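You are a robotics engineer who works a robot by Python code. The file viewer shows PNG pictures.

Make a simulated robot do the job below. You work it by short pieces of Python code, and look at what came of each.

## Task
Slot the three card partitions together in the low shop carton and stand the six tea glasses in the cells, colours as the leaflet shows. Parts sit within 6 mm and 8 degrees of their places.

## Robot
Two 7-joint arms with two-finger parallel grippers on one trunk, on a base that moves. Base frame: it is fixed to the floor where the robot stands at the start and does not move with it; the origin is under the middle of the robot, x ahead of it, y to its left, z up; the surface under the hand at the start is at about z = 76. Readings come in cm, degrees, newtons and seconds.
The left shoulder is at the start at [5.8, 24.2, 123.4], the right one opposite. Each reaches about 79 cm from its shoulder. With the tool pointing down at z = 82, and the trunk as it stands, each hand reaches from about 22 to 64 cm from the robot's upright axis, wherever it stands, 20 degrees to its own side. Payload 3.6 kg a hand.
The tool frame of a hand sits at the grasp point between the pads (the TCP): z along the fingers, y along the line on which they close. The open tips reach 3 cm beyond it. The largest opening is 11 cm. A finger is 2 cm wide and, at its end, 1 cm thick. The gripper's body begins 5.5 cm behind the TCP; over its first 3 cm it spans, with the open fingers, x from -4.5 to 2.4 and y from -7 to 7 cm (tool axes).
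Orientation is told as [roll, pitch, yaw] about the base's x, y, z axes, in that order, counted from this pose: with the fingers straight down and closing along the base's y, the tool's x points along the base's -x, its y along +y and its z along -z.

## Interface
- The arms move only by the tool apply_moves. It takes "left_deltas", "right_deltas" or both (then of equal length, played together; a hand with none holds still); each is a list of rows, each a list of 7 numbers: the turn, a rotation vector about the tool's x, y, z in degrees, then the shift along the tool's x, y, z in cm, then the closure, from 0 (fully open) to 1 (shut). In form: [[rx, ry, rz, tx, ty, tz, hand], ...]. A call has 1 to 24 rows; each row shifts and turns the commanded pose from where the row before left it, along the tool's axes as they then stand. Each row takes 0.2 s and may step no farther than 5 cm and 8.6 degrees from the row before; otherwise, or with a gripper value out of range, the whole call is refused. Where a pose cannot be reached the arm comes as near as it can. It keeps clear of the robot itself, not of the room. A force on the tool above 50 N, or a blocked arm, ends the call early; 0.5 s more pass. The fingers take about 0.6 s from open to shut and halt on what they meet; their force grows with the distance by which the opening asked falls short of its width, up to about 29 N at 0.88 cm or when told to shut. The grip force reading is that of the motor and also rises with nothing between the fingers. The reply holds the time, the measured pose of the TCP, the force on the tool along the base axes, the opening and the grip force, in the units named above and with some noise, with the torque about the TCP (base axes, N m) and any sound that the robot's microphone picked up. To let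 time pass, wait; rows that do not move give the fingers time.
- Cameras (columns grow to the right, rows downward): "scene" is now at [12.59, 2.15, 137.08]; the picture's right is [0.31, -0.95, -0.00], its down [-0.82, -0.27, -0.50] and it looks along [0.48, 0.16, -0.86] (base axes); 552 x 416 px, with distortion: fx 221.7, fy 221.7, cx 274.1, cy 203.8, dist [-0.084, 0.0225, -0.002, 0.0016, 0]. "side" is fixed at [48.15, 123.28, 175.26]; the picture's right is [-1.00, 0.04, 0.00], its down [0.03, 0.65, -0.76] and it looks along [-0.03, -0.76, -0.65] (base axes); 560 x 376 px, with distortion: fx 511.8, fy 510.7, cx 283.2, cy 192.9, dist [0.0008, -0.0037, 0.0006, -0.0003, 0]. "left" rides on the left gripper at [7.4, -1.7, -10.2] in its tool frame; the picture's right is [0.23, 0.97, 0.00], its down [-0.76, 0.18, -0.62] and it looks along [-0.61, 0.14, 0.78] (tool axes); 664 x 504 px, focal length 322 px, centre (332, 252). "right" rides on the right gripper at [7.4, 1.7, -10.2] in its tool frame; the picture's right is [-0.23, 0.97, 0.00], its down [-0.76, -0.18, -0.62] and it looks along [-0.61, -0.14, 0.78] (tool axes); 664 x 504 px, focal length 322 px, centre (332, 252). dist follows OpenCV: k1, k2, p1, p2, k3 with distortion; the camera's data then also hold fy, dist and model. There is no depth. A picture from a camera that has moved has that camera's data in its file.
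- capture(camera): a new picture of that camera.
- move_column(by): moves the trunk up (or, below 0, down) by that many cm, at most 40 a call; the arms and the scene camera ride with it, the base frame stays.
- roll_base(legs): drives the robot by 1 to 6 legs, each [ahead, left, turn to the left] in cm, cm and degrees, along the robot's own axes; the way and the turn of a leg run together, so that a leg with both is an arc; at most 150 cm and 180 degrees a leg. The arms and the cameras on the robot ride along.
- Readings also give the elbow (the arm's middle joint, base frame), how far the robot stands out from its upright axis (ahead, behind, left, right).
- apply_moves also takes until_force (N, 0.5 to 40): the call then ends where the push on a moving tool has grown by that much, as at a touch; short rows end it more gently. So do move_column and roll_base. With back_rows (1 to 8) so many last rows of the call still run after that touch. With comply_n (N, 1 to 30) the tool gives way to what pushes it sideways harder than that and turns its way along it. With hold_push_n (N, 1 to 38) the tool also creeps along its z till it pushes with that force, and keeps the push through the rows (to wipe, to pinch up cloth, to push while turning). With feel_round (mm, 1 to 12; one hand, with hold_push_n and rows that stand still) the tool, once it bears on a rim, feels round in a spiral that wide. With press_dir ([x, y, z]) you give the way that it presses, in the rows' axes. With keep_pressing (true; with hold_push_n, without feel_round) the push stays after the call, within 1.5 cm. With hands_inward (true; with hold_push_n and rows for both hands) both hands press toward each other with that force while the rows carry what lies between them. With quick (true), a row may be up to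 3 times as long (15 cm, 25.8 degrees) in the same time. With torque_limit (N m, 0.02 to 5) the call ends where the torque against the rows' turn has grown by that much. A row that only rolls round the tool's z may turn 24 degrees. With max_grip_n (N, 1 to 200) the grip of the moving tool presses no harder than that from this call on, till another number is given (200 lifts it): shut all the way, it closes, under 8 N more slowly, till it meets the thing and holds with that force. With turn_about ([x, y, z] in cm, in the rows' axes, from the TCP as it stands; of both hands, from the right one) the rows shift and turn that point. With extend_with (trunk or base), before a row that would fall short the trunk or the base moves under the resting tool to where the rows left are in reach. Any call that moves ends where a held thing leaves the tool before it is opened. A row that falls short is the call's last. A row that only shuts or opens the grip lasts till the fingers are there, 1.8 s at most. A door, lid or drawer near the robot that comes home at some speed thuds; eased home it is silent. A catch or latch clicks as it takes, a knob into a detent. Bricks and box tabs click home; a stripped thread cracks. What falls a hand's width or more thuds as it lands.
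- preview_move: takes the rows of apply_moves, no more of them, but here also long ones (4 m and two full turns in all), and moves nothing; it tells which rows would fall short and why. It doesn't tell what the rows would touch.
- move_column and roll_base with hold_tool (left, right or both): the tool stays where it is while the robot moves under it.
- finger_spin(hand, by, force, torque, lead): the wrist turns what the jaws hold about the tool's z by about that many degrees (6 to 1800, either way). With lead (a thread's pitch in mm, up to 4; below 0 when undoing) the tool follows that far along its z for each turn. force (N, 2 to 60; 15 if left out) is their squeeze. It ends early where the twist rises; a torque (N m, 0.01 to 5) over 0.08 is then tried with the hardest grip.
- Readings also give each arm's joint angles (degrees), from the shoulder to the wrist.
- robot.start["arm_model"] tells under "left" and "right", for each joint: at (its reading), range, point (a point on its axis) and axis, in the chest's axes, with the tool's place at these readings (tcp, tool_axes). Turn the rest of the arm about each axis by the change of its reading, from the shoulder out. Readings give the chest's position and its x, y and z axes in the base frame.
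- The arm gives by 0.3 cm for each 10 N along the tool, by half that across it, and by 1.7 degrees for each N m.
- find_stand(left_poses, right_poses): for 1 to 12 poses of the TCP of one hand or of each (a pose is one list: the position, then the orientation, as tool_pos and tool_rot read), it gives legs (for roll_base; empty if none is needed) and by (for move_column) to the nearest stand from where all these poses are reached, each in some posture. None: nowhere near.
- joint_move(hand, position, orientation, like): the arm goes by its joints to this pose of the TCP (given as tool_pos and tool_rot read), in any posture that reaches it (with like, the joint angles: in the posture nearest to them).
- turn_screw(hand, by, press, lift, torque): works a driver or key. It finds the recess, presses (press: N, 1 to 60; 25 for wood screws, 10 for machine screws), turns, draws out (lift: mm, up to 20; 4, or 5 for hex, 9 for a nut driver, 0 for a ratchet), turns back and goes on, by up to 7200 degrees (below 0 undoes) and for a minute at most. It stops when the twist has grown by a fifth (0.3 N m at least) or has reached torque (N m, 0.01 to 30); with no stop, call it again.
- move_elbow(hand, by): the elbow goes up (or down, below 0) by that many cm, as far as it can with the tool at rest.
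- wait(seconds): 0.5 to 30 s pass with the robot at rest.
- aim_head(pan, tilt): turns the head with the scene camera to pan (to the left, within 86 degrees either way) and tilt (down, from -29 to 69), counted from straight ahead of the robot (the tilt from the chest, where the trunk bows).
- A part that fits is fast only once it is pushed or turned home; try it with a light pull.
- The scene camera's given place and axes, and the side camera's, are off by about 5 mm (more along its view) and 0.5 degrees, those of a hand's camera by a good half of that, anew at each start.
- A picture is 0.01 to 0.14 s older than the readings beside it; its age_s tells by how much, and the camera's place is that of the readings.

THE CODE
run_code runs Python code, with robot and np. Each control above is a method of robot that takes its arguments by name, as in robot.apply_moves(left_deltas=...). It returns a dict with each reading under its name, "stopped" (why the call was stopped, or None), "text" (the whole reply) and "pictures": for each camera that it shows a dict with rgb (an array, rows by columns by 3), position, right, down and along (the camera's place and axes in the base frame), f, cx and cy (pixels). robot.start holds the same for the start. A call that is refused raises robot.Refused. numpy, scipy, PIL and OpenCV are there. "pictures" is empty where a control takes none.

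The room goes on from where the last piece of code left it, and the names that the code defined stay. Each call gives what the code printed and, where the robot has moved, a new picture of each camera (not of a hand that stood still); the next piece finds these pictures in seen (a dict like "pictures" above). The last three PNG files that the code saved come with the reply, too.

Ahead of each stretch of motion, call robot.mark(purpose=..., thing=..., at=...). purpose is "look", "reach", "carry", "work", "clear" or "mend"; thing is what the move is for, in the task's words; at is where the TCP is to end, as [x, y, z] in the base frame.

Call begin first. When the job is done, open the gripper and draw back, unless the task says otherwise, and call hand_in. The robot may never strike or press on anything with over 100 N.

Request:
begin()

```text
The code runs in /workdir/runs/start0.
time: 0.0
left_tool_pos: [44.34, 26.1, 106.85]
left_tool_rot: [0.0, 0.0, 0.2]
left_force: [0.5, 0.7, 1.1]
left_moment: [-0.01, 0.02, 0.0]
left_width: 10.99
left_gripper_force: 0.1
left_joint angles: [85.0, 54.3, -71.1, 111.7, 132.5, -126.8, 101.1]
left_elbow: [26.15, 47.64, 120.43]
right_tool_pos: [47.57, -7.05, 107.73]
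right_tool_rot: [0.1, 0.1, 0.0]
right_force: [0.6, -1.3, 1.0]
right_moment: [-0.02, 0.0, 0.0]
right_width: 10.98
right_gripper_force: 0.0
right_joint angles: [112.8, 20.9, -105.7, 94.1, -103.7, 95.4, -139.1]
right_elbow: [34.91, -32.85, 131.31]
trunk travel left (down, up): [-34.9, 41.4]
robot x, y, heading: [0.24, 0.1, -0.3]
stands out: [53.4, 27.3, 55.1, 39.4]
chest position: [3.99, 0.07, 123.53]
chest axes: [[0.9942, 0.0, -0.1076], [0.0, 1.0, -0.0001], [0.1076, 0.0001, 0.9942]]
head pan, tilt: [18.1, 59.7]
at 0 s; pictures: scene, right, left, side
```

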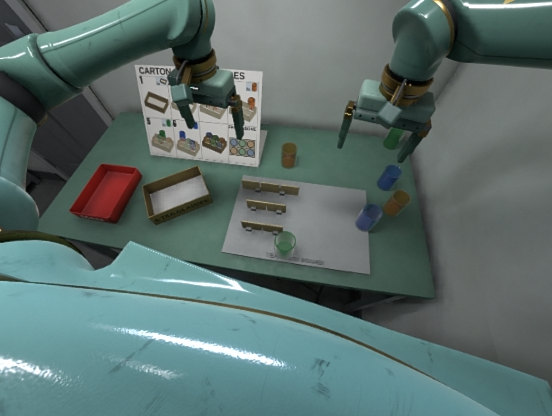

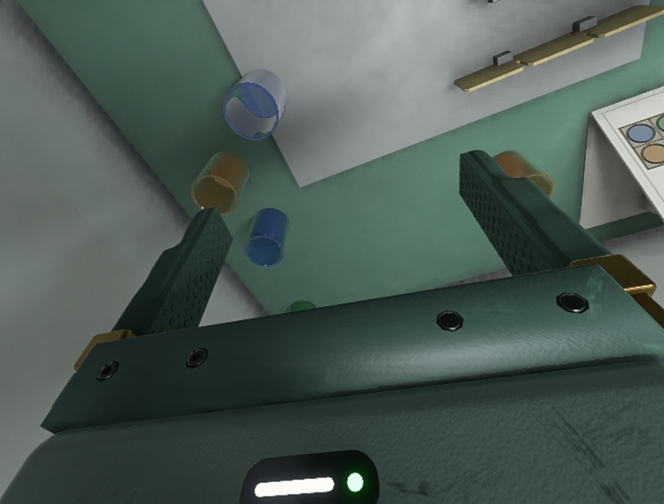

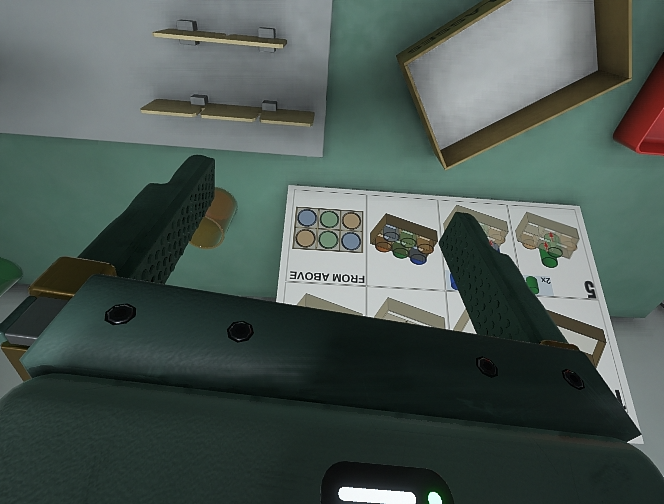

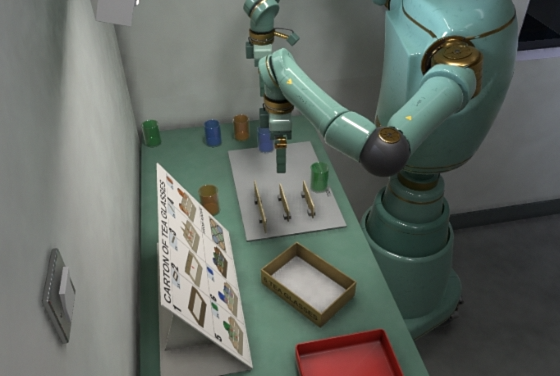

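```python
from PIL import Image
import cv2
print(robot.start.keys())
P=robot.start['pictures']
for k,v in P.items():
    print(k,{a:(b if a!='rgb' else b.shape) for a,b in v.items()})
def crop(p,box,s,name):
    im=Image.fromarray(p['rgb']).crop(box); im=im.resize((im.width*s,im.height*s),Image.BICUBIC); im.save(name)
crop(P['scene'],(120,50,290,180),7,'a.png')
crop(P['left'],(270,170,664,400),3,'b.png')
crop(P['side'],(130,100,400,376),4,'c.png')
print(robot.start['arm_model'])
```

```text
dict_keys(['stopped', 'text', 'time', 'left_tool_pos', 'left_tool_rot', 'left_force', 'left_moment', 'left_width', 'left_gripper_force', 'left_joint angles', 'left_elbow', 'right_tool_pos', 'right_tool_rot', 'right_force', 'right_moment', 'right_width', 'right_gripper_force', 'right_joint angles', 'right_elbow', 'trunk travel left (down, up)', 'robot x, y, heading', 'stands out', 'chest position', 'chest axes', 'head pan, tilt', 'pictures', 'arm_model'])
scene {'position': array([ 12.59,   2.15, 137.08]), 'right': array([ 3.110e-01, -9.504e-01, -1.000e-04]), 'down': array([-0.8205, -0.2685, -0.5046]), 'along': array([ 0.4796,  0.157 , -0.8633]), 'f': 221.7, 'cx': 274.1, 'cy': 203.8, 'fy': 221.7, 'dist': array([-0.084 ,  0.0225, -0.002 ,  0.0016,  0.    ]), 'model': 'radial', 'age_s': 0.047, 'rgb': (416, 552, 3)}
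right {'position': array([ 40.04,  -5.47, 118.01]), 'right': array([ 0.2271,  0.9738, -0.0013]), 'down': array([ 0.7615, -0.1768,  0.6236]), 'along': array([ 0.6071, -0.1426, -0.7817]), 'f': 321.9, 'cx': 332.0, 'cy': 252.0, 'age_s': 0.045, 'rgb': (504, 664, 3)}
left {'position': array([ 36.91,  24.22, 117.22]), 'right': array([-2.275e-01,  9.738e-01,  6.000e-04]), 'down': array([0.7619, 0.1777, 0.6229]), 'along': array([ 0.6065,  0.1421, -0.7823]), 'f': 321.9, 'cx': 332.0, 'cy': 252.0, 'age_s': 0.033, 'rgb': (504, 664, 3)}
side {'position': array([ 48.15, 123.28, 175.26]), 'right': array([-0.999 ,  0.0446,  0.    ]), 'down': array([ 0.029 ,  0.6487, -0.7605]), 'along': array([-0.0339, -0.7597, -0.6494]), 'f': 511.8, 'cx': 283.2, 'cy': 192.9, 'fy': 510.7, 'dist': array([ 0.0008, -0.0037,  0.0006, -0.0003,  0.    ]), 'model': 'radial', 'age_s': 0.052, 'rgb': (376, 560, 3)}
{'left': {'at': [85.01, 54.33, -71.07, 111.74, 132.5, -126.78, 101.11], 'range': [[-66.0, 170.0], [-23.0, 147.0], [-147.0, 147.0], [2.0, 144.0], [-164.0, 164.0], [-164.0, 164.0], [-172.0, 172.0]], 'point': [[1.93, 17.36, 0.02], [1.93, 24.16, 0.02], [7.37, 31.76, -0.45], [22.37, 47.9, -0.8], [29.61, 42.0, 1.71], [39.83, 26.08, 6.75], [40.43, 26.07, 1.28]], 'axis': [[0.0, -1.0, -0.0001], [0.0864, -0.0001, 0.9963], [-0.581, -0.8124, 0.0503], [0.1808, -0.1891, -0.9652], [-0.5219, 0.8134, -0.2571], [-0.899, 0.1662, 0.4052], [-0.1082, 0.0004, 0.9941]], 'slides': [False, False, False, False, False, False, False], 'tcp': [41.89, 26.07, -12.14], 'tool_axes': [[-0.9941, -0.001, -0.1082], [-0.001, 1.0, -0.0005], [0.1082, -0.0004, -0.9941]]}, 'right': {'at': [112.77, 20.89, -105.73, 94.13, -103.74, 95.36, -139.09], 'range': [[-66.0, 170.0], [-23.0, 147.0], [-147.0, 147.0], [2.0, 144.0], [-164.0, 164.0], [-164.0, 164.0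], [-172.0, 172.0]], 'point': [[1.93, -17.38, 0.02], [1.93, -24.18, 0.02], [9.99, -27.52, 3.41], [30.03, -32.69, 10.97], [35.93, -25.04, 10.69], [42.95, -6.97, 7.89], [43.54, -6.97, 2.42]], 'axis': [[0.0, -1.0, -0.0001], [0.3875, 0.0001, -0.9219], [0.8613, -0.3567, 0.362], [-0.2838, 0.2532, 0.9248], [0.3585, 0.9226, -0.1426], [-0.5104, 0.6542, -0.5582], [0.1072, -0.0001, -0.9942]], 'slides': [False, False, False, False, False, False, False], 'tcp': [44.99, -6.97, -11.0], 'tool_axes': [[-0.9942, -0.0004, -0.1072], [-0.0004, 1.0, -0.0002], [0.1072, -0.0001, -0.9942]]}}
at 0 s; pictures: a.png, b.png, c.png
```

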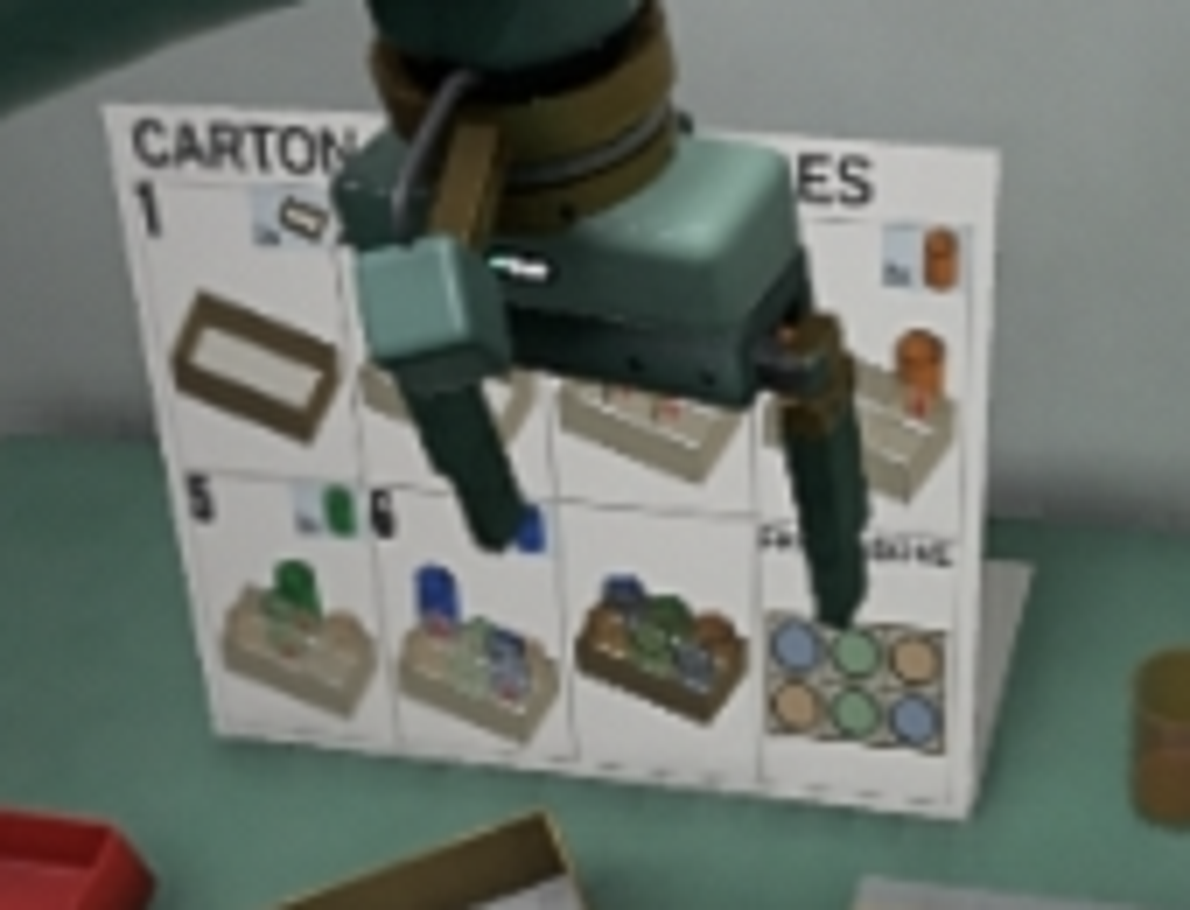

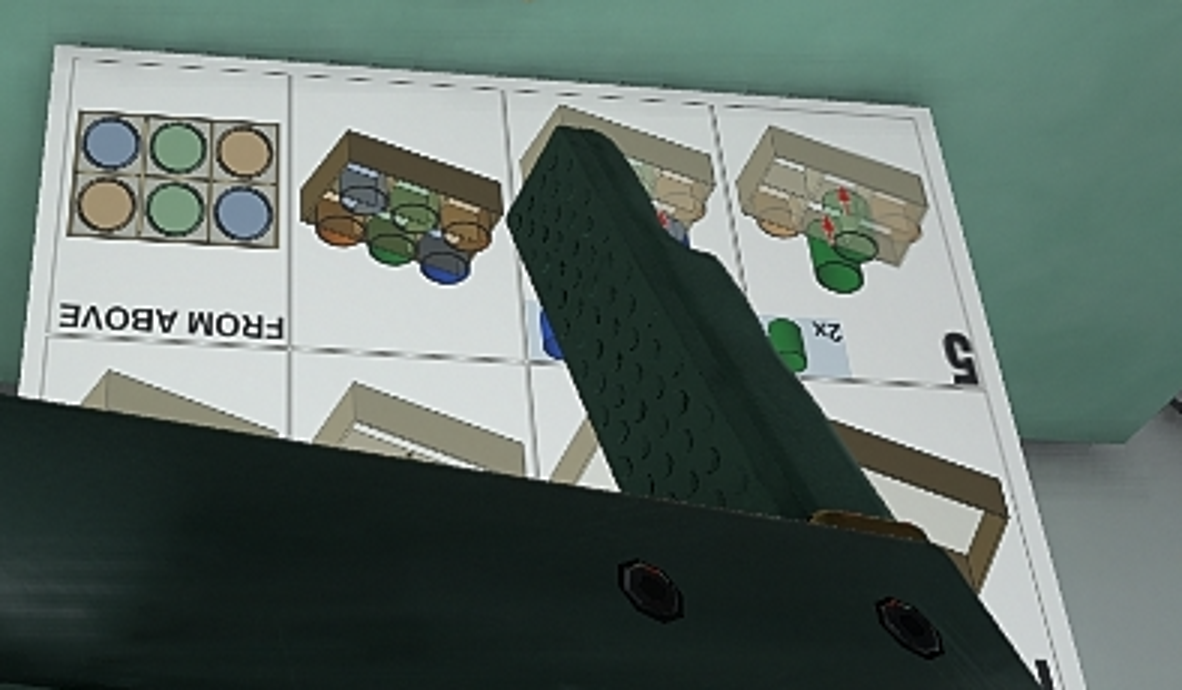

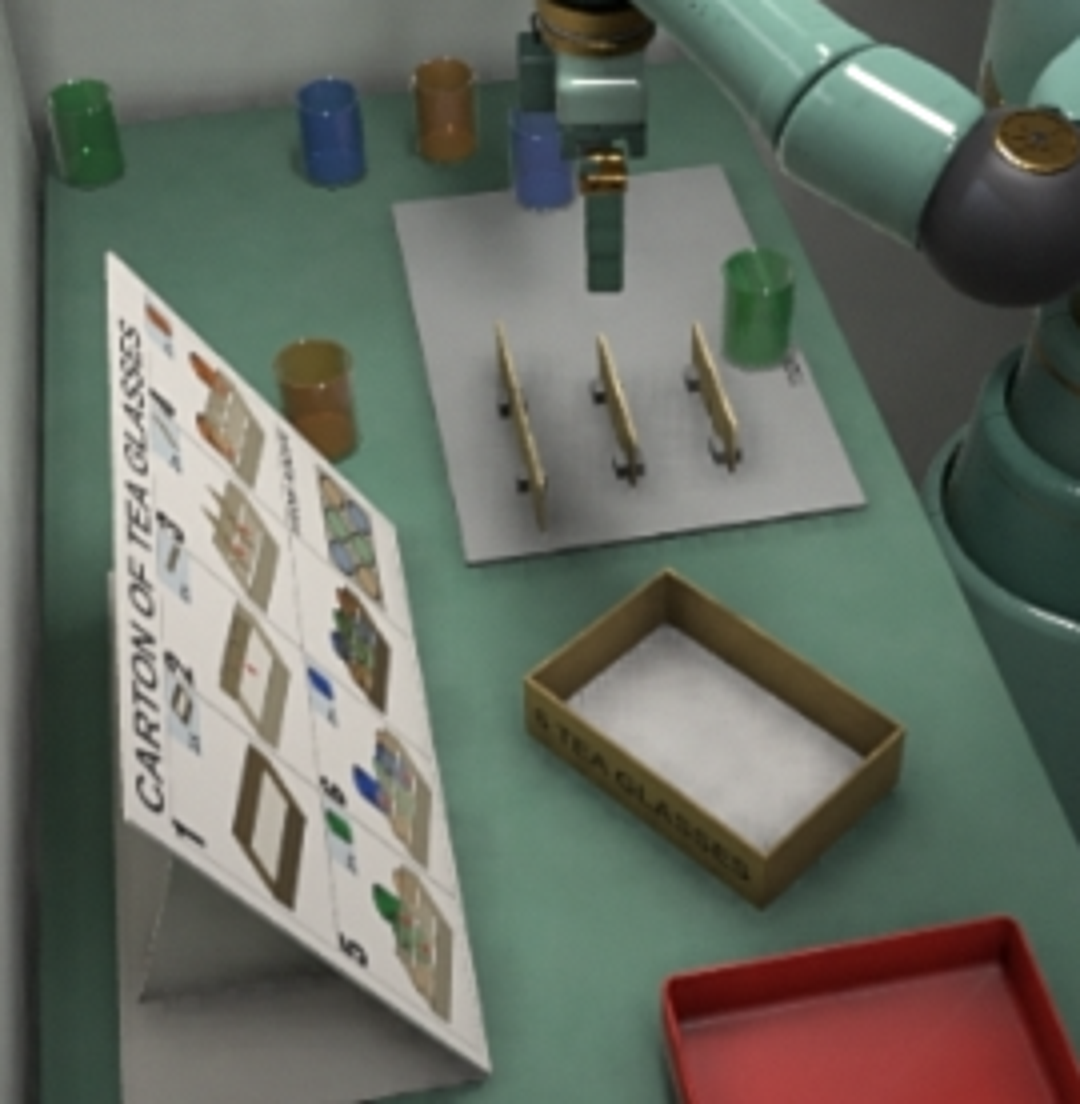

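```python
from scipy.spatial.transform import Rotation as Rot
from scipy.optimize import least_squares
def Kd(p):
    return np.array([[p['f'],0,p['cx']],[0,p.get('fy',p['f']),p['cy']],[0,0,1.]]), np.array(p.get('dist',np.zeros(5)),float)
def Rc(p):
    M=np.stack([p['right'],p['down'],p['along']],1).astype(float)
    u,_,vt=np.linalg.svd(M); return u@vt
def ray(p,uv):
    K,d=Kd(p)
    n=cv2.undistortPointsIter(np.array([[uv]],float),K,d,None,None,(cv2.TERM_CRITERIA_COUNT|cv2.TERM_CRITERIA_EPS,50,1e-9))[0,0]
    r=Rc(p)@np.array([n[0],n[1],1.]); return np.array(p['position'],float), r/np.linalg.norm(r)
def onz(p,uv,z):
    o,r=ray(p,uv); return o+r*(z-o[2])/r[2]
def proj(p,X):
    X=np.atleast_2d(np.array(X,float)); K,d=Kd(p)
    Y=(X-p['position'])@Rc(p)
    return cv2.projectPoints(Y,np.zeros(3),np.zeros(3),K,d)[0][:,0]
def tri(obs):
    A=np.zeros((3,3));b=np.zeros(3);rs=[ray(p,uv) for p,uv in obs]
    for o,r in rs:
        M=np.eye(3)-np.outer(r,r);A+=M;b+=M@o
    X=np.linalg.solve(A,b)
    return X,[np.linalg.norm(np.cross(X-o,r)) for o,r in rs]
def avg(cam,n=6):
    ps=[robot.capture(camera=cam)['pictures'][cam] for i in range(n)]
    q=dict(ps[0]); q['rgb']=np.mean([p['rgb'].astype(float) for p in ps],0).round().astype(np.uint8)
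    for k in ['position','right','down','along']: q[k]=np.mean([p[k] for p in ps],0)
    return q
from PIL import ImageDraw
def zoom(p,box,s,name,lines=None,pts=None,gain=1.0,step=10):
    x0,y0,x1,y1=box
    a=np.clip(255*(p['rgb']/255.)**(1/gain),0,255).astype(np.uint8)
    im=Image.fromarray(a).crop(box); im=im.resize((im.width*s,im.height*s),Image.BICUBIC)
    d=ImageDraw.Draw(im)
    T=lambda u,v:((u-x0+0.5)*s,(v-y0+0.5)*s)
    for u in range((x0//step+1)*step,x1,step):
        x,_=T(u,0); d.line([(x,0),(x,6)],fill=(255,255,0)); d.text((x-8,8),str(u),fill=(255,255,0))
    for v in range((y0//step+1)*step,y1,step):
        _,y=T(0,v); d.line([(0,y),(6,y)],fill=(255,255,0)); d.text((8,y-5),str(v),fill=(255,255,0))
    for L in (lines or []):
        uv=proj(p,L); d.line([T(*q) for q in uv],fill=(255,0,255),width=1)
    for X in (pts if pts is not None else []):
        x,y=T(*proj(p,X)[0]); d.ellipse([x-2,y-2,x+2,y+2],outline=(255,0,0))
    im.save(name)
def unz(box,s,x,y): return (box[0]+x/s-0.5, box[1]+y/s-0.5)
S0={c:avg(c) for c in ['scene','side','left','right']}
zoom(S0['scene'],(210,160,320,270),10,'a.png')
zoom(S0['left'],(120,0,340,170),5,'b.png')
zoom(S0['right'],(440,0,664,130),5,'c.png')
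```

```text
at 0 s; pictures: a.png, b.png, c.png
```

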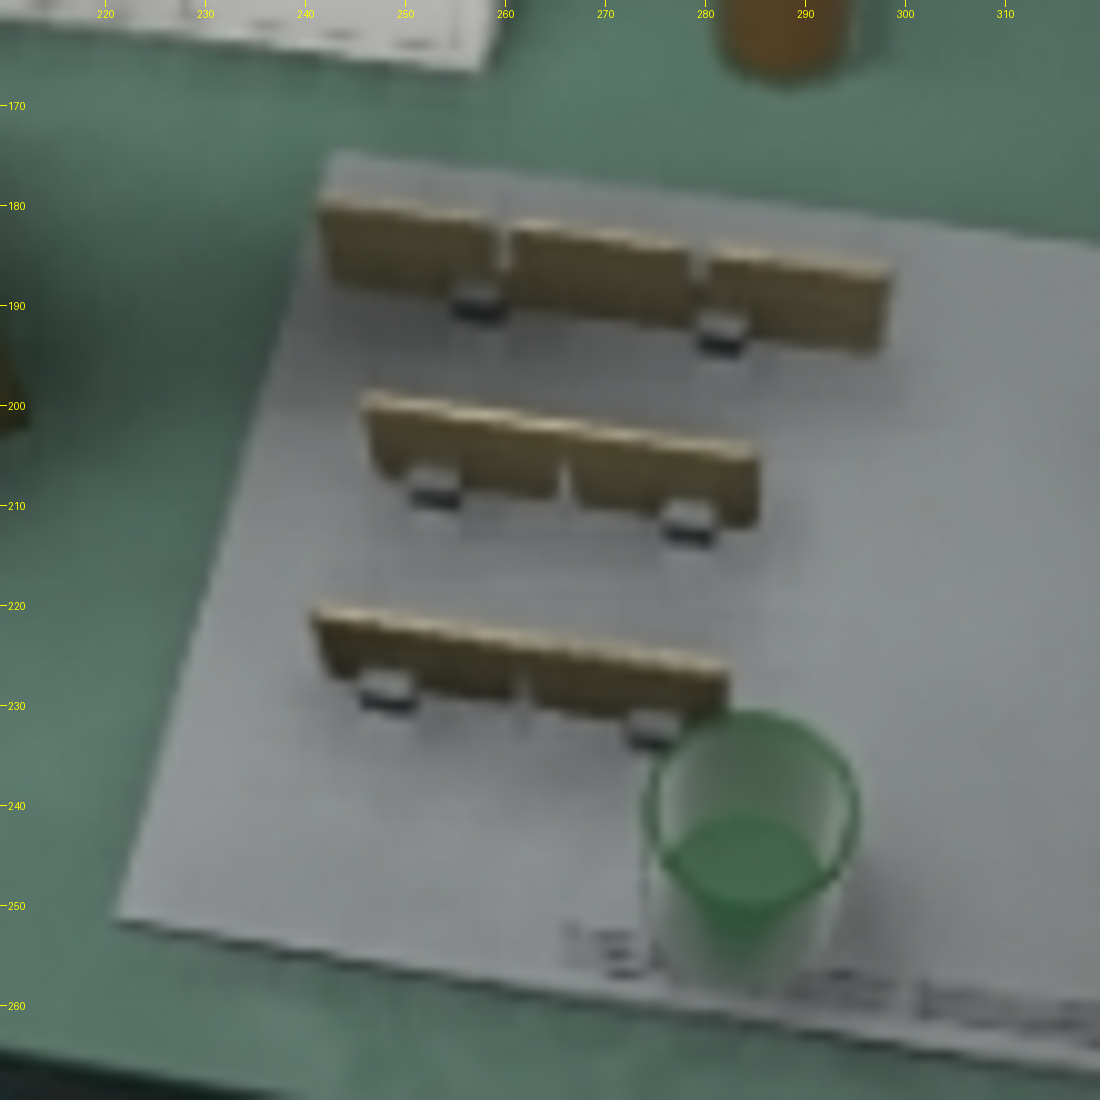

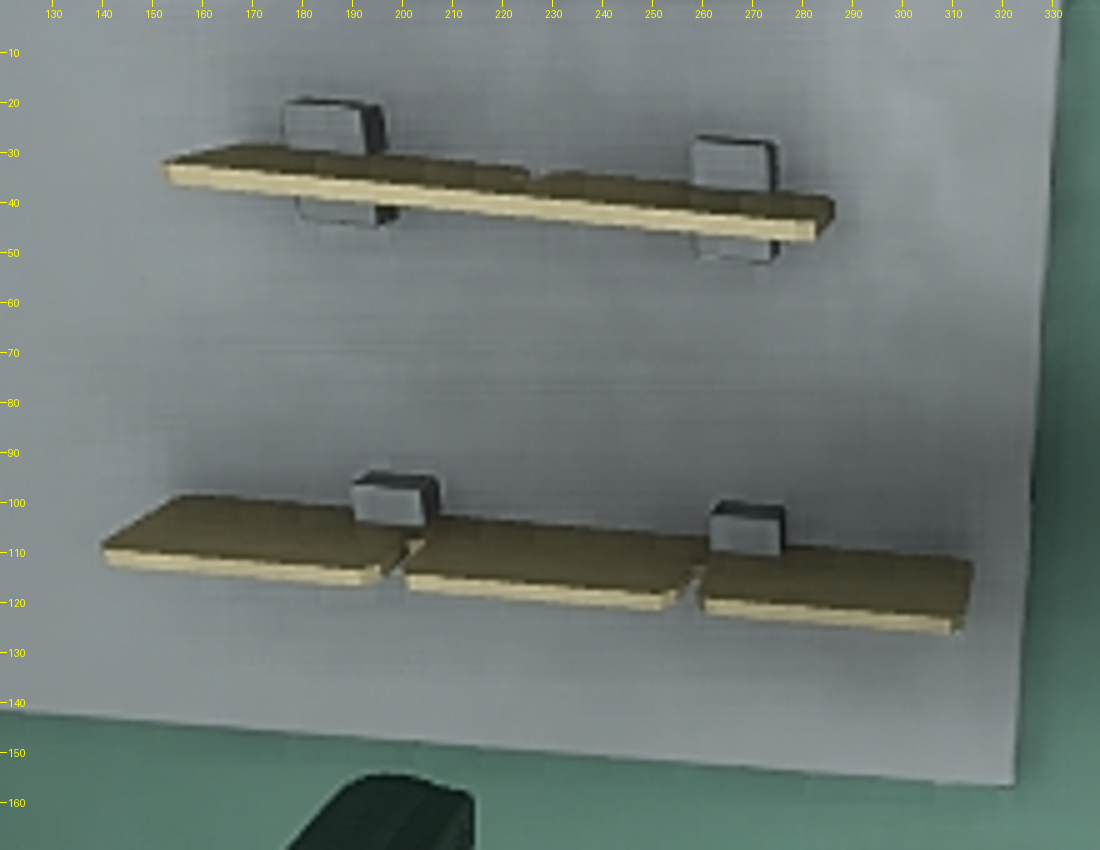

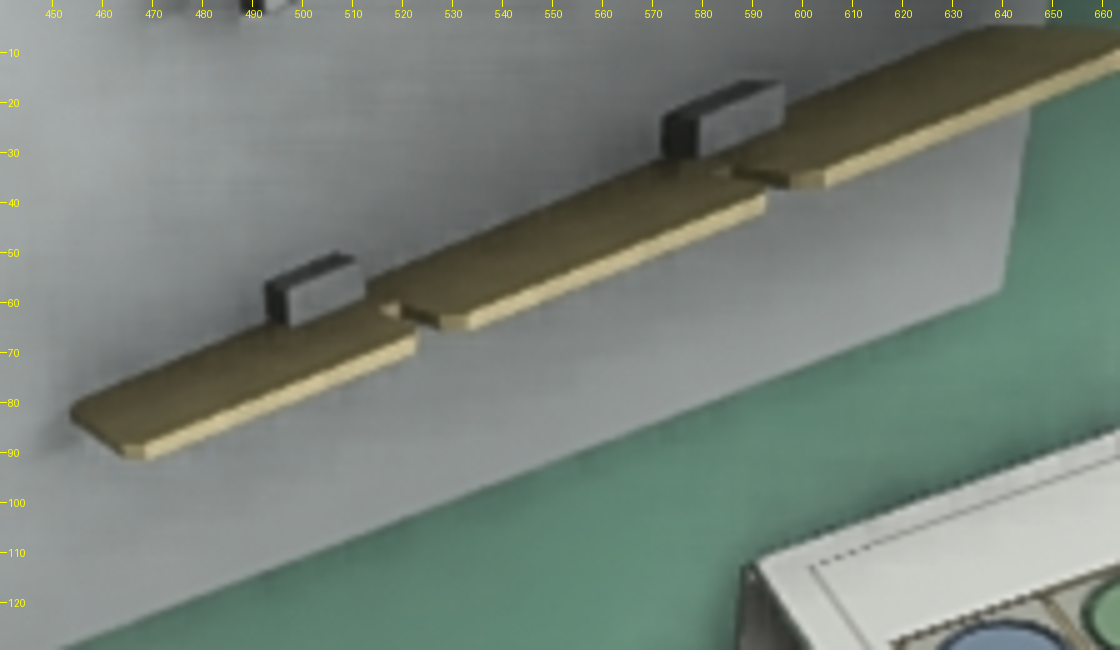

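```python
zoom(S0['scene'],(130,155,230,235),11,'a.png',gain=1.4)
zoom(S0['left'],(385,0,645,180),5,'b.png',gain=1.4)
zoom(S0['side'],(250,232,366,336),10,'c.png',gain=1.2)
```

```text
at 0 s; pictures: a.png, b.png, c.png
```

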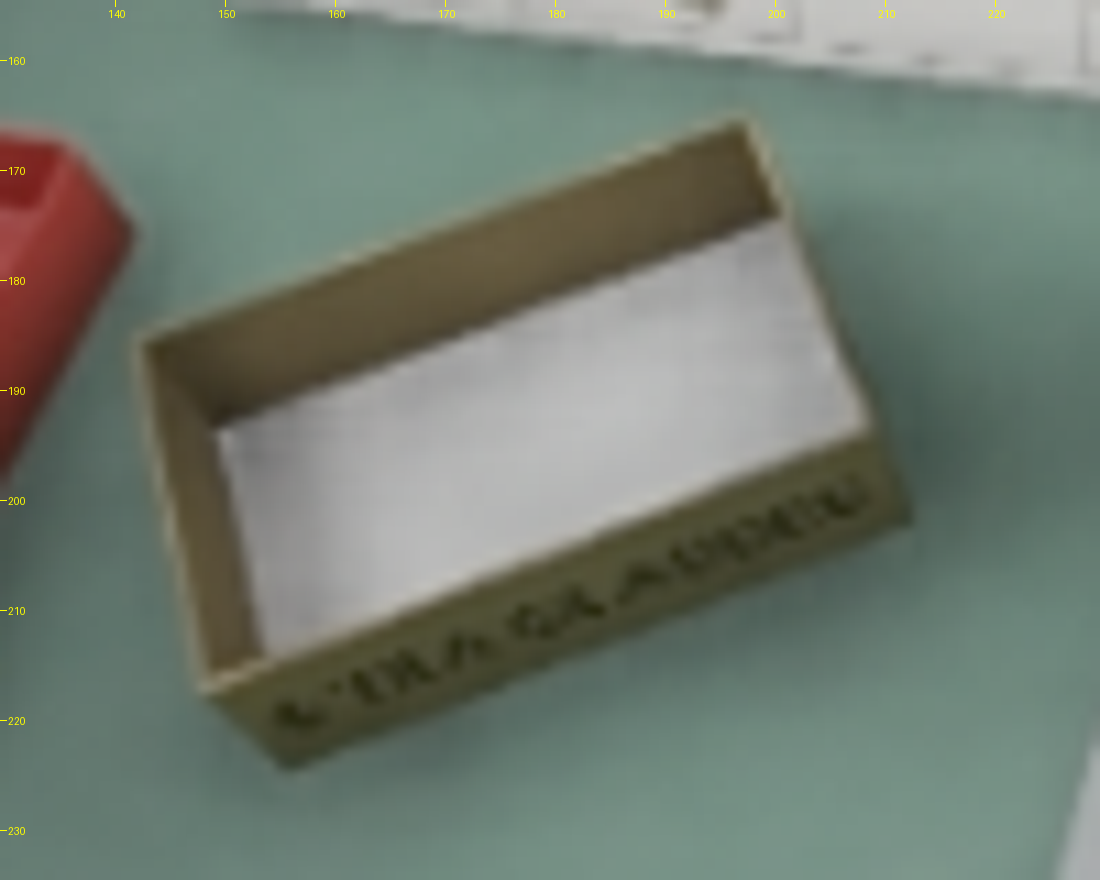

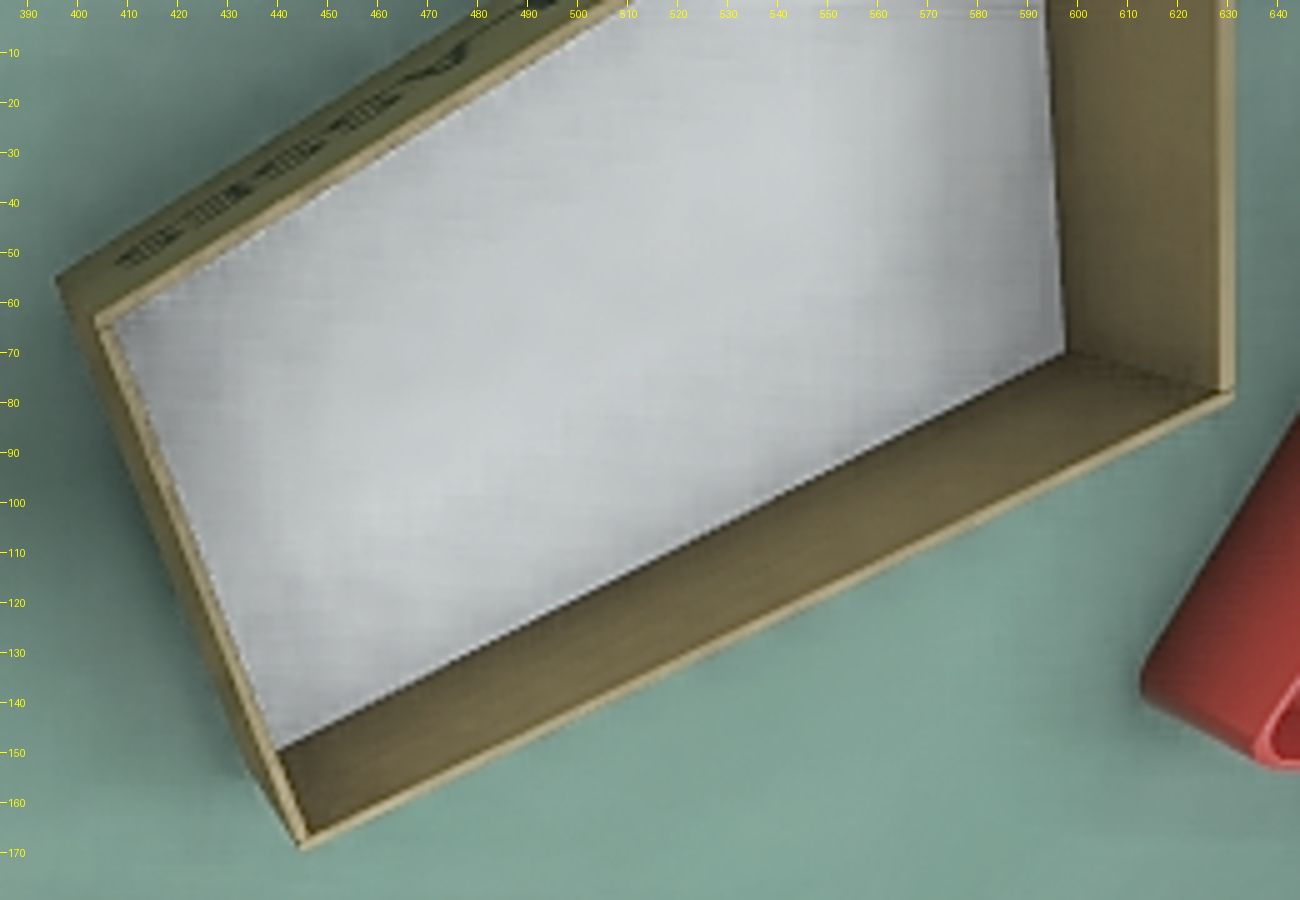

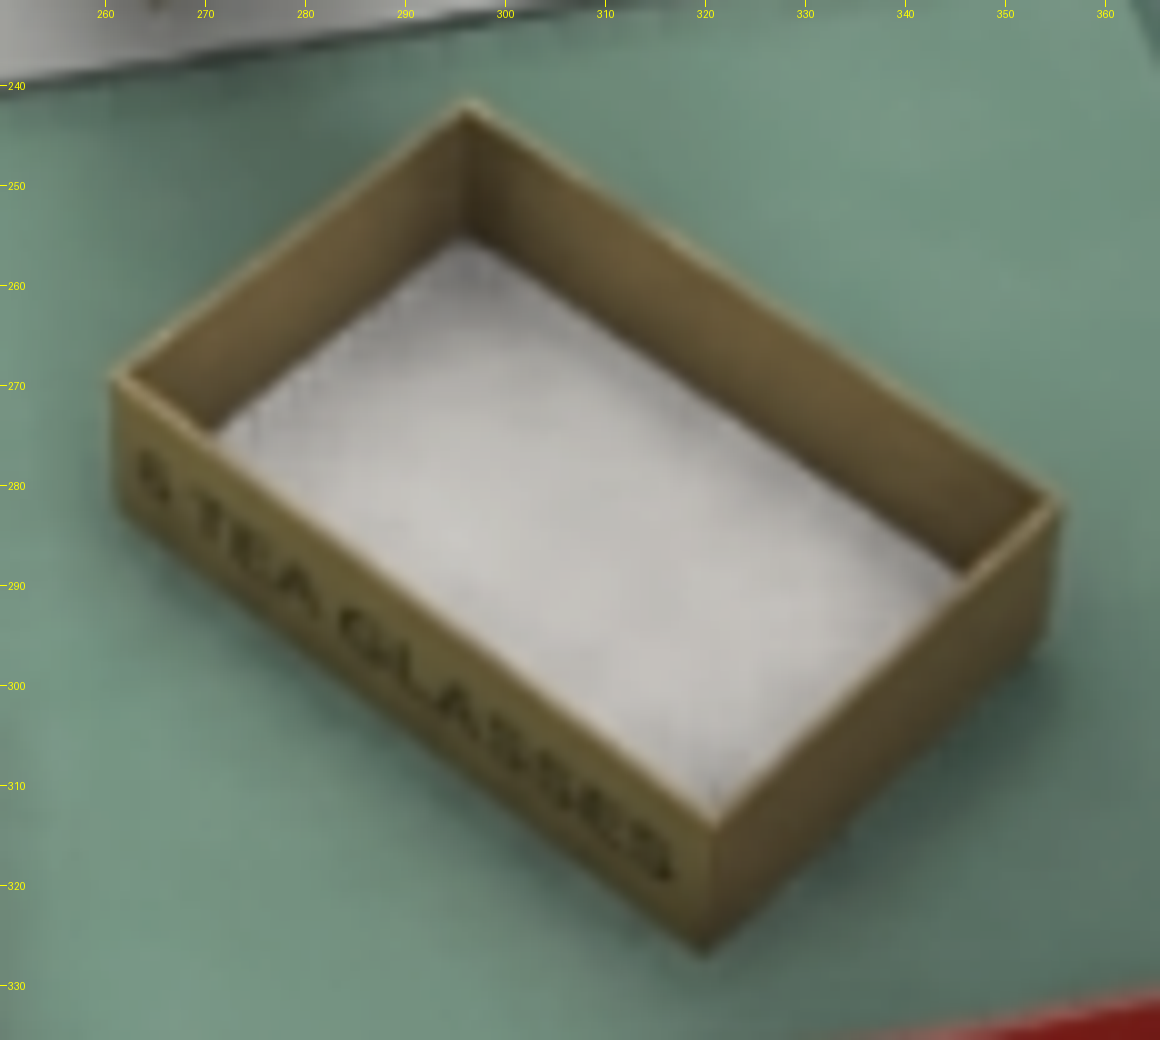

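```python
np.set_printoptions(precision=2,suppress=True,linewidth=150)
sc=lambda x,y:(S0['scene'],unz((130,155),11,x,y))
lf=lambda x,y:(S0['left'],unz((385,0),5,x,y))
sd=lambda x,y:(S0['side'],unz((250,232),10,x,y))
OB={}
OB['A']=[sc(747,116),lf(302,851),sd(108,372)]
OB['B']=[sc(133,340),lf(1234,399),sd(716,829)]
OB['C']=[sc(203,694),sd(1064,498)]
OB['D']=[sc(877,425),lf(95,317),sd(468,96)]
OB['Db']=[sc(914,521),lf(54,279)]
OB['Bi']=[sc(217,428),lf(1066,351)]
sc2=lambda x,y:(S0['scene'],unz((210,160),10,x,y))
lf2=lambda x,y:(S0['left'],unz((120,0),5,x,y))
rt2=lambda x,y:(S0['right'],unz((440,0),5,x,y))
sd2=lambda x,y:(S0['side'],unz((130,100),4,x,y))
OB['matFL']=[sc2(332,150),lf2(1015,786),rt2(1002,290),sd2(468,562)]
OB['matNL']=[sc2(114,918),sd2(865,503)]
OB['slotL']=[sc2(502,218),lf2(685,603),rt2(795,192)]
OB['slotR']=[sc2(698,245),lf2(392,579),rt2(442,333)]
OB['longR']=[sc2(893,267),lf2(104,555),rt2(145,453),sd2(499,323)]
OB['longL']=[sc2(316,199),lf2(952,627),sd2(544,478)]
OB['s1R']=[sc2(760,447),lf2(166,172),sd2(601,335)]
OB['s1L']=[sc2(362,398),lf2(815,232),sd2(636,440)]
OB['s2R']=[sc2(729,663),sd2(696,323)]
OB['s2L']=[sc2(310,608),sd2(737,428)]
OB['leafR']=[sc2(483,72),rt2(754,562),(S0['left'],unz((270,170),3,55,44)),sd2(397,527)]
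X={}
for k,o in OB.items():
    X[k],e=tri(o); print(k,X[k],np.array(e))
for a,b in ['AB','BC','CD','DA',('longR','longL'),('s1R','s1L'),('s2R','s2L'),('slotL','slotR')]:
    d=X[b]-X[a]; print(a,b,np.linalg.norm(d),np.degrees(np.arctan2(d[1],d[0])))
zoom(S0['scene'],(340,115,440,245),8,'a.png',gain=1.4)
zoom(S0['right'],(180,55,330,320),4,'b.png',gain=1.4)
zoom(S0['side'],(135,105,345,230),6,'c.png',gain=1.2)
```

```text
A [49.87 41.06 81.03] [0.04 0.19 0.15]
B [36.72 54.82 81.03] [0.39 0.33 0.1 ]
C [27.7  45.83 80.98] [0.18 0.18]
D [40.68 32.18 81.21] [0.34 0.37 0.12]
Db [40.29 31.82 77.37] [0.14 0.14]
Bi [36.51 53.38 77.73] [0.21 0.21]
matFL [53.46 26.81 76.54] [0.43 0.22 0.4  0.23]
matNL [26.5  22.59 76.83] [0.11 0.11]
slotL [49.04 18.66 81.67] [0.52 0.23 0.41]
slotR [50.01 12.58 81.58] [0.55 0.24 0.44]
longR [51.19  6.81 81.18] [0.65 0.43 0.4  0.32]
longL [48.25 24.48 81.88] [0.14 0.3  0.19]
s1R [43.86  9.   81.59] [0.39 0.56 0.3 ]
s1L [41.95 20.61 81.63] [0.26 0.41 0.2 ]
s2R [37.29  7.99 81.49] [0.23 0.23]
s2L [35.31 19.57 81.48] [0.17 0.17]
leafR [58.45 23.05 76.37] [0.44 0.32 0.22 0.14]
A B 19.02886943999364 133.68780963716972
B C 12.741069230872602 -135.0831248373679
C D 18.838508612767004 -46.4296944494341
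D A 12.778212935891117 44.05330551187296
longR longL 17.93259658813226 99.45284324622472
s1R s1L 11.765773251075286 99.32689513419274
s2R s2L 11.745640767579786 99.73268330097154
slotL slotR 6.159628784109305 -80.95039536495757
at 0 s; pictures: a.png, b.png, c.png
```

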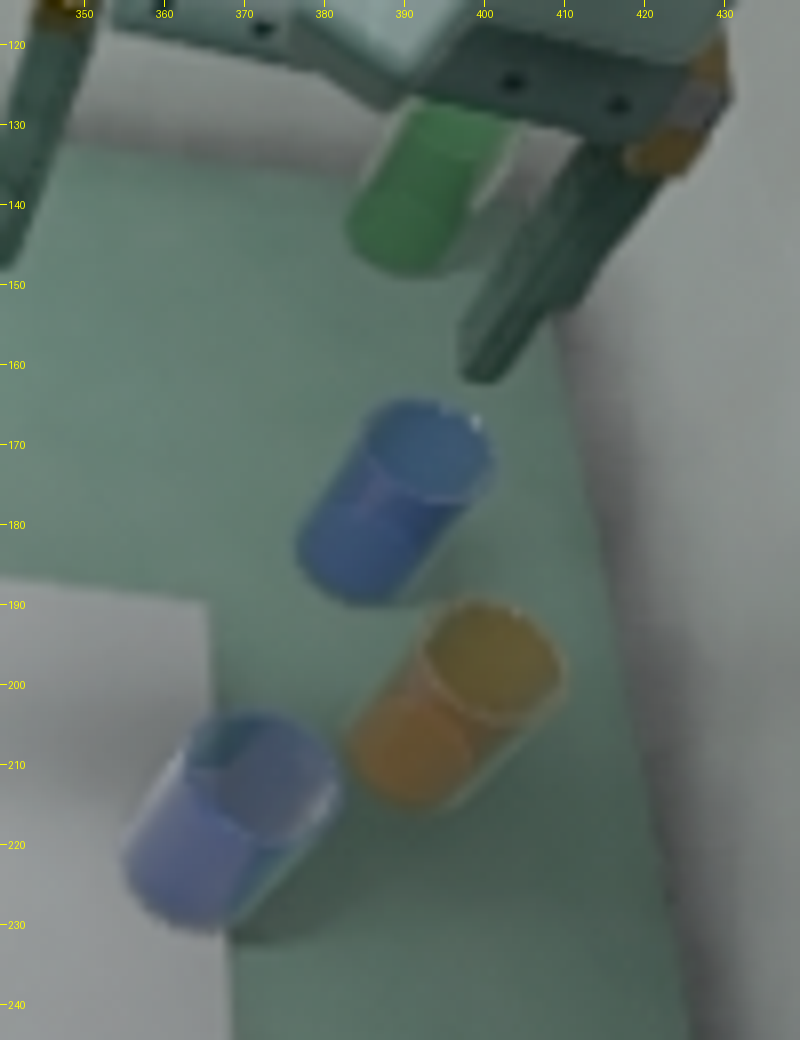

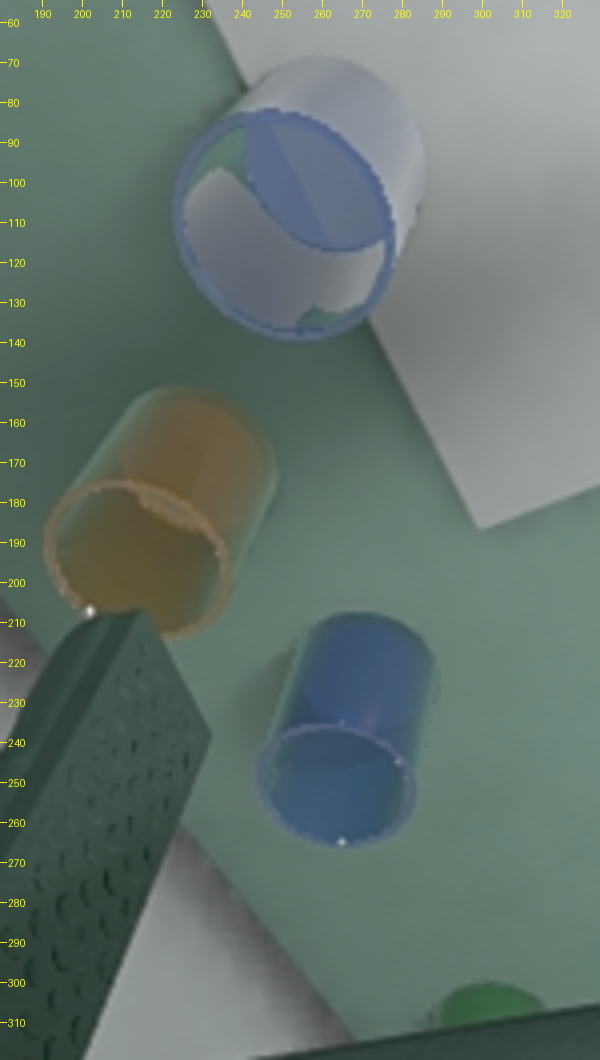

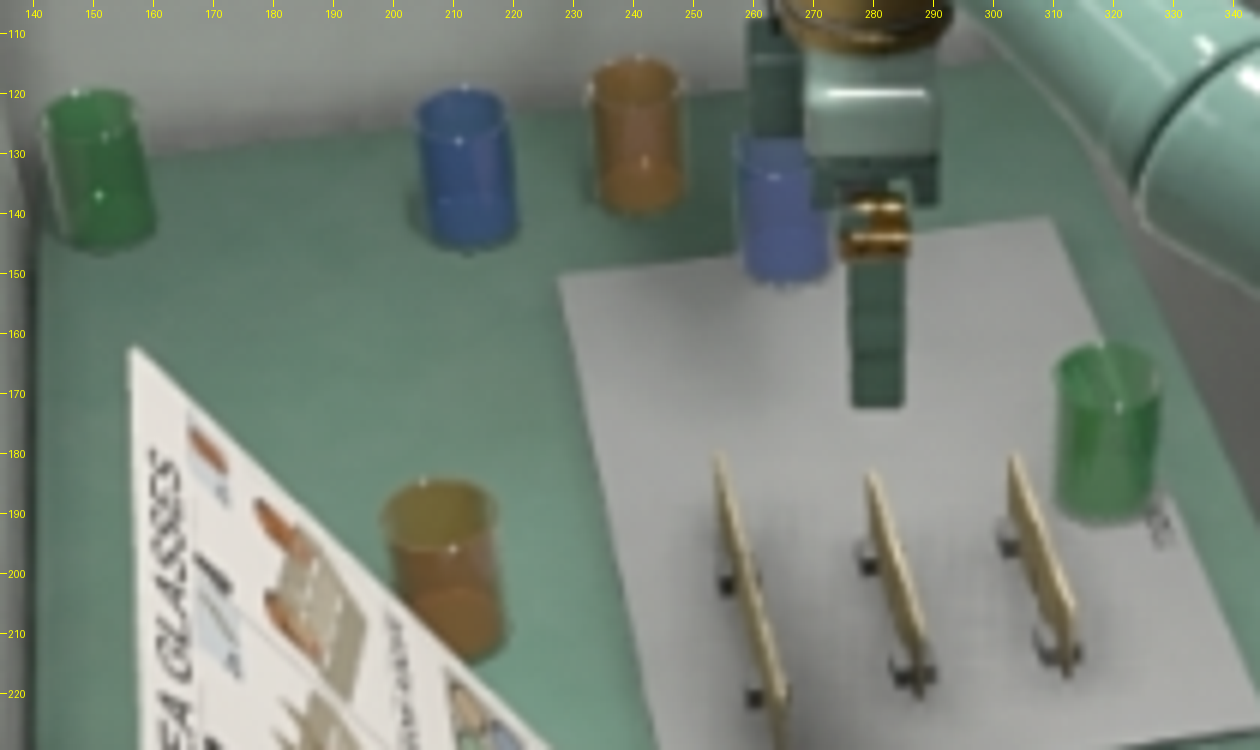

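```python
sc3=lambda x,y:(S0['scene'],unz((340,115),8,x,y))
rt3=lambda x,y:(S0['right'],unz((180,55),4,x,y))
sd3=lambda x,y:(S0['side'],unz((135,105),6,x,y))
OB['blueF']=[sc3(430,450),rt3(337,785),sd3(461,114)]
OB['amberR']=[sc3(495,662),rt3(138,559),sd3(636,82)]
OB['blueN']=[sc3(263,778),rt3(284,224),sd3(778,152)]
OB['greenN']=[sc2(751,808),sd3(1108,376)]
OB['greenFb']=[sc3(407,234),sd3(110,224)]
OB['matFR']=[sc3(207,601),rt3(481,530),sd3(558,275)]
for c in S0: S0[c]['cam']=c
def corr(p,e):
    q=dict(p); R=Rc(p); R2=R@Rot.from_rotvec(np.radians(e[3:6])).as_matrix()
    q['position']=p['position']+R@e[:3]; q['right'],q['down'],q['along']=R2.T; return q
CAMS=['scene','side','left','right']
def BA(OB,verbose=True):
    ks=list(OB); x0=np.concatenate([np.zeros(24)]+[tri(OB[k])[0] for k in ks])
    sig=np.array([.5,.5,.8,.5,.5,.5]*2+[.25,.25,.3,.28,.28,.28]*2)*0.8
    def f(x):
        r=list(x[:24]/sig)
        for i,k in enumerate(ks):
            for p,uv in OB[k]:
                j=CAMS.index(p['cam'])
                r+=list((proj(corr(p,x[6*j:6*j+6]),x[24+3*i:27+3*i])[0]-uv)/0.5)
        return np.array(r)
    s=least_squares(f,x0,loss='soft_l1')
    E={c:s.x[6*j:6*j+6] for j,c in enumerate(CAMS)}
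    X={k:s.x[24+3*i:27+3*i] for i,k in enumerate(ks)}
    if verbose:
        print(E)
        for k in ks: print(k,X[k],np.array([np.linalg.norm(proj(corr(p,E[p['cam']]),X[k])[0]-uv) for p,uv in OB[k]]))
    return E,X
E,X=BA(OB)
def rect(p,quad,W,H,name):
    M=cv2.getPerspectiveTransform(np.float32(quad),np.float32([[0,0],[W,0],[W,H],[0,H]]))
    Image.fromarray(cv2.warpPerspective(p['rgb'],M,(W,H),flags=cv2.INTER_CUBIC)).save(name)
rect(S0['side'],[sd2(125,820)[1],sd2(107,252)[1],sd2(397,527)[1],sd2(490,1072)[1]],1200,850,'a.png')
zoom(S0['scene'],(255,130,385,285),7,'b.png',gain=1.3)
zoom(S0['side'],(0,0,560,376),2,'c.png',step=50)
```

```text
{'scene': array([ 0.02,  0.43, -1.01, -0.25,  0.06,  0.36]), 'side': array([-0.02, -0.05,  0.07,  0.09,  0.24,  0.28]), 'left': array([-0.04, -0.04,  0.11,  0.01,  0.04, -0.31]), 'right': array([ 0.1 ,  0.08, -0.04,  0.01,  0.11,  0.07])}
A [49.54 40.85 81.19] [0.7  0.04 0.31]
B [36.38 54.74 81.09] [0.39 0.07 0.1 ]
C [27.16 45.82 81.12] [0.01 0.01]
D [40.32 32.04 81.25] [0.24 0.01 0.17]
Db [40.31 32.02 76.18] [0.48 0.12]
Bi [36.38 54.19 76.61] [0.02 0.01]
matFL [53.12 26.68 76.78] [0.03 0.09 0.15 0.28]
matNL [25.8  22.43 76.83] [0.19 0.19]
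slotL [48.97 18.67 81.41] [0.4  0.07 0.06]
slotR [49.98 12.53 81.25] [0.38 0.05 0.07]
longR [50.83  6.71 81.44] [0.6  0.14 0.13 0.64]
longL [47.91 24.32 82.04] [0.76 0.12 0.13]
s1R [43.47  8.7  81.48] [0.39 0.05 0.29]
s1L [41.6  20.46 81.63] [0.25 0.09 0.16]
s2R [36.6   7.62 81.42] [0.45 0.53]
s2L [34.65 19.33 81.48] [0.23 0.23]
leafR [58.12 22.89 76.64] [0.19 0.18 0.03 0.25]
blueF [ 64.53 -20.61  83.63] [0.33 0.05 0.28]
amberR [ 55.01 -23.32  83.68] [0.29 0.09 0.24]
blueN [ 47.04 -15.32  84.12] [0.24 0.18 0.89]
greenN [31.74  5.58 84.37] [0.13 0.15]
greenFb [ 85.08 -22.08  76.21] [0.17 0.16]
matFR [ 59.57 -14.53  77.06] [0.14 0.07 0.05]
at 0 s; pictures: a.png, b.png, c.png
```

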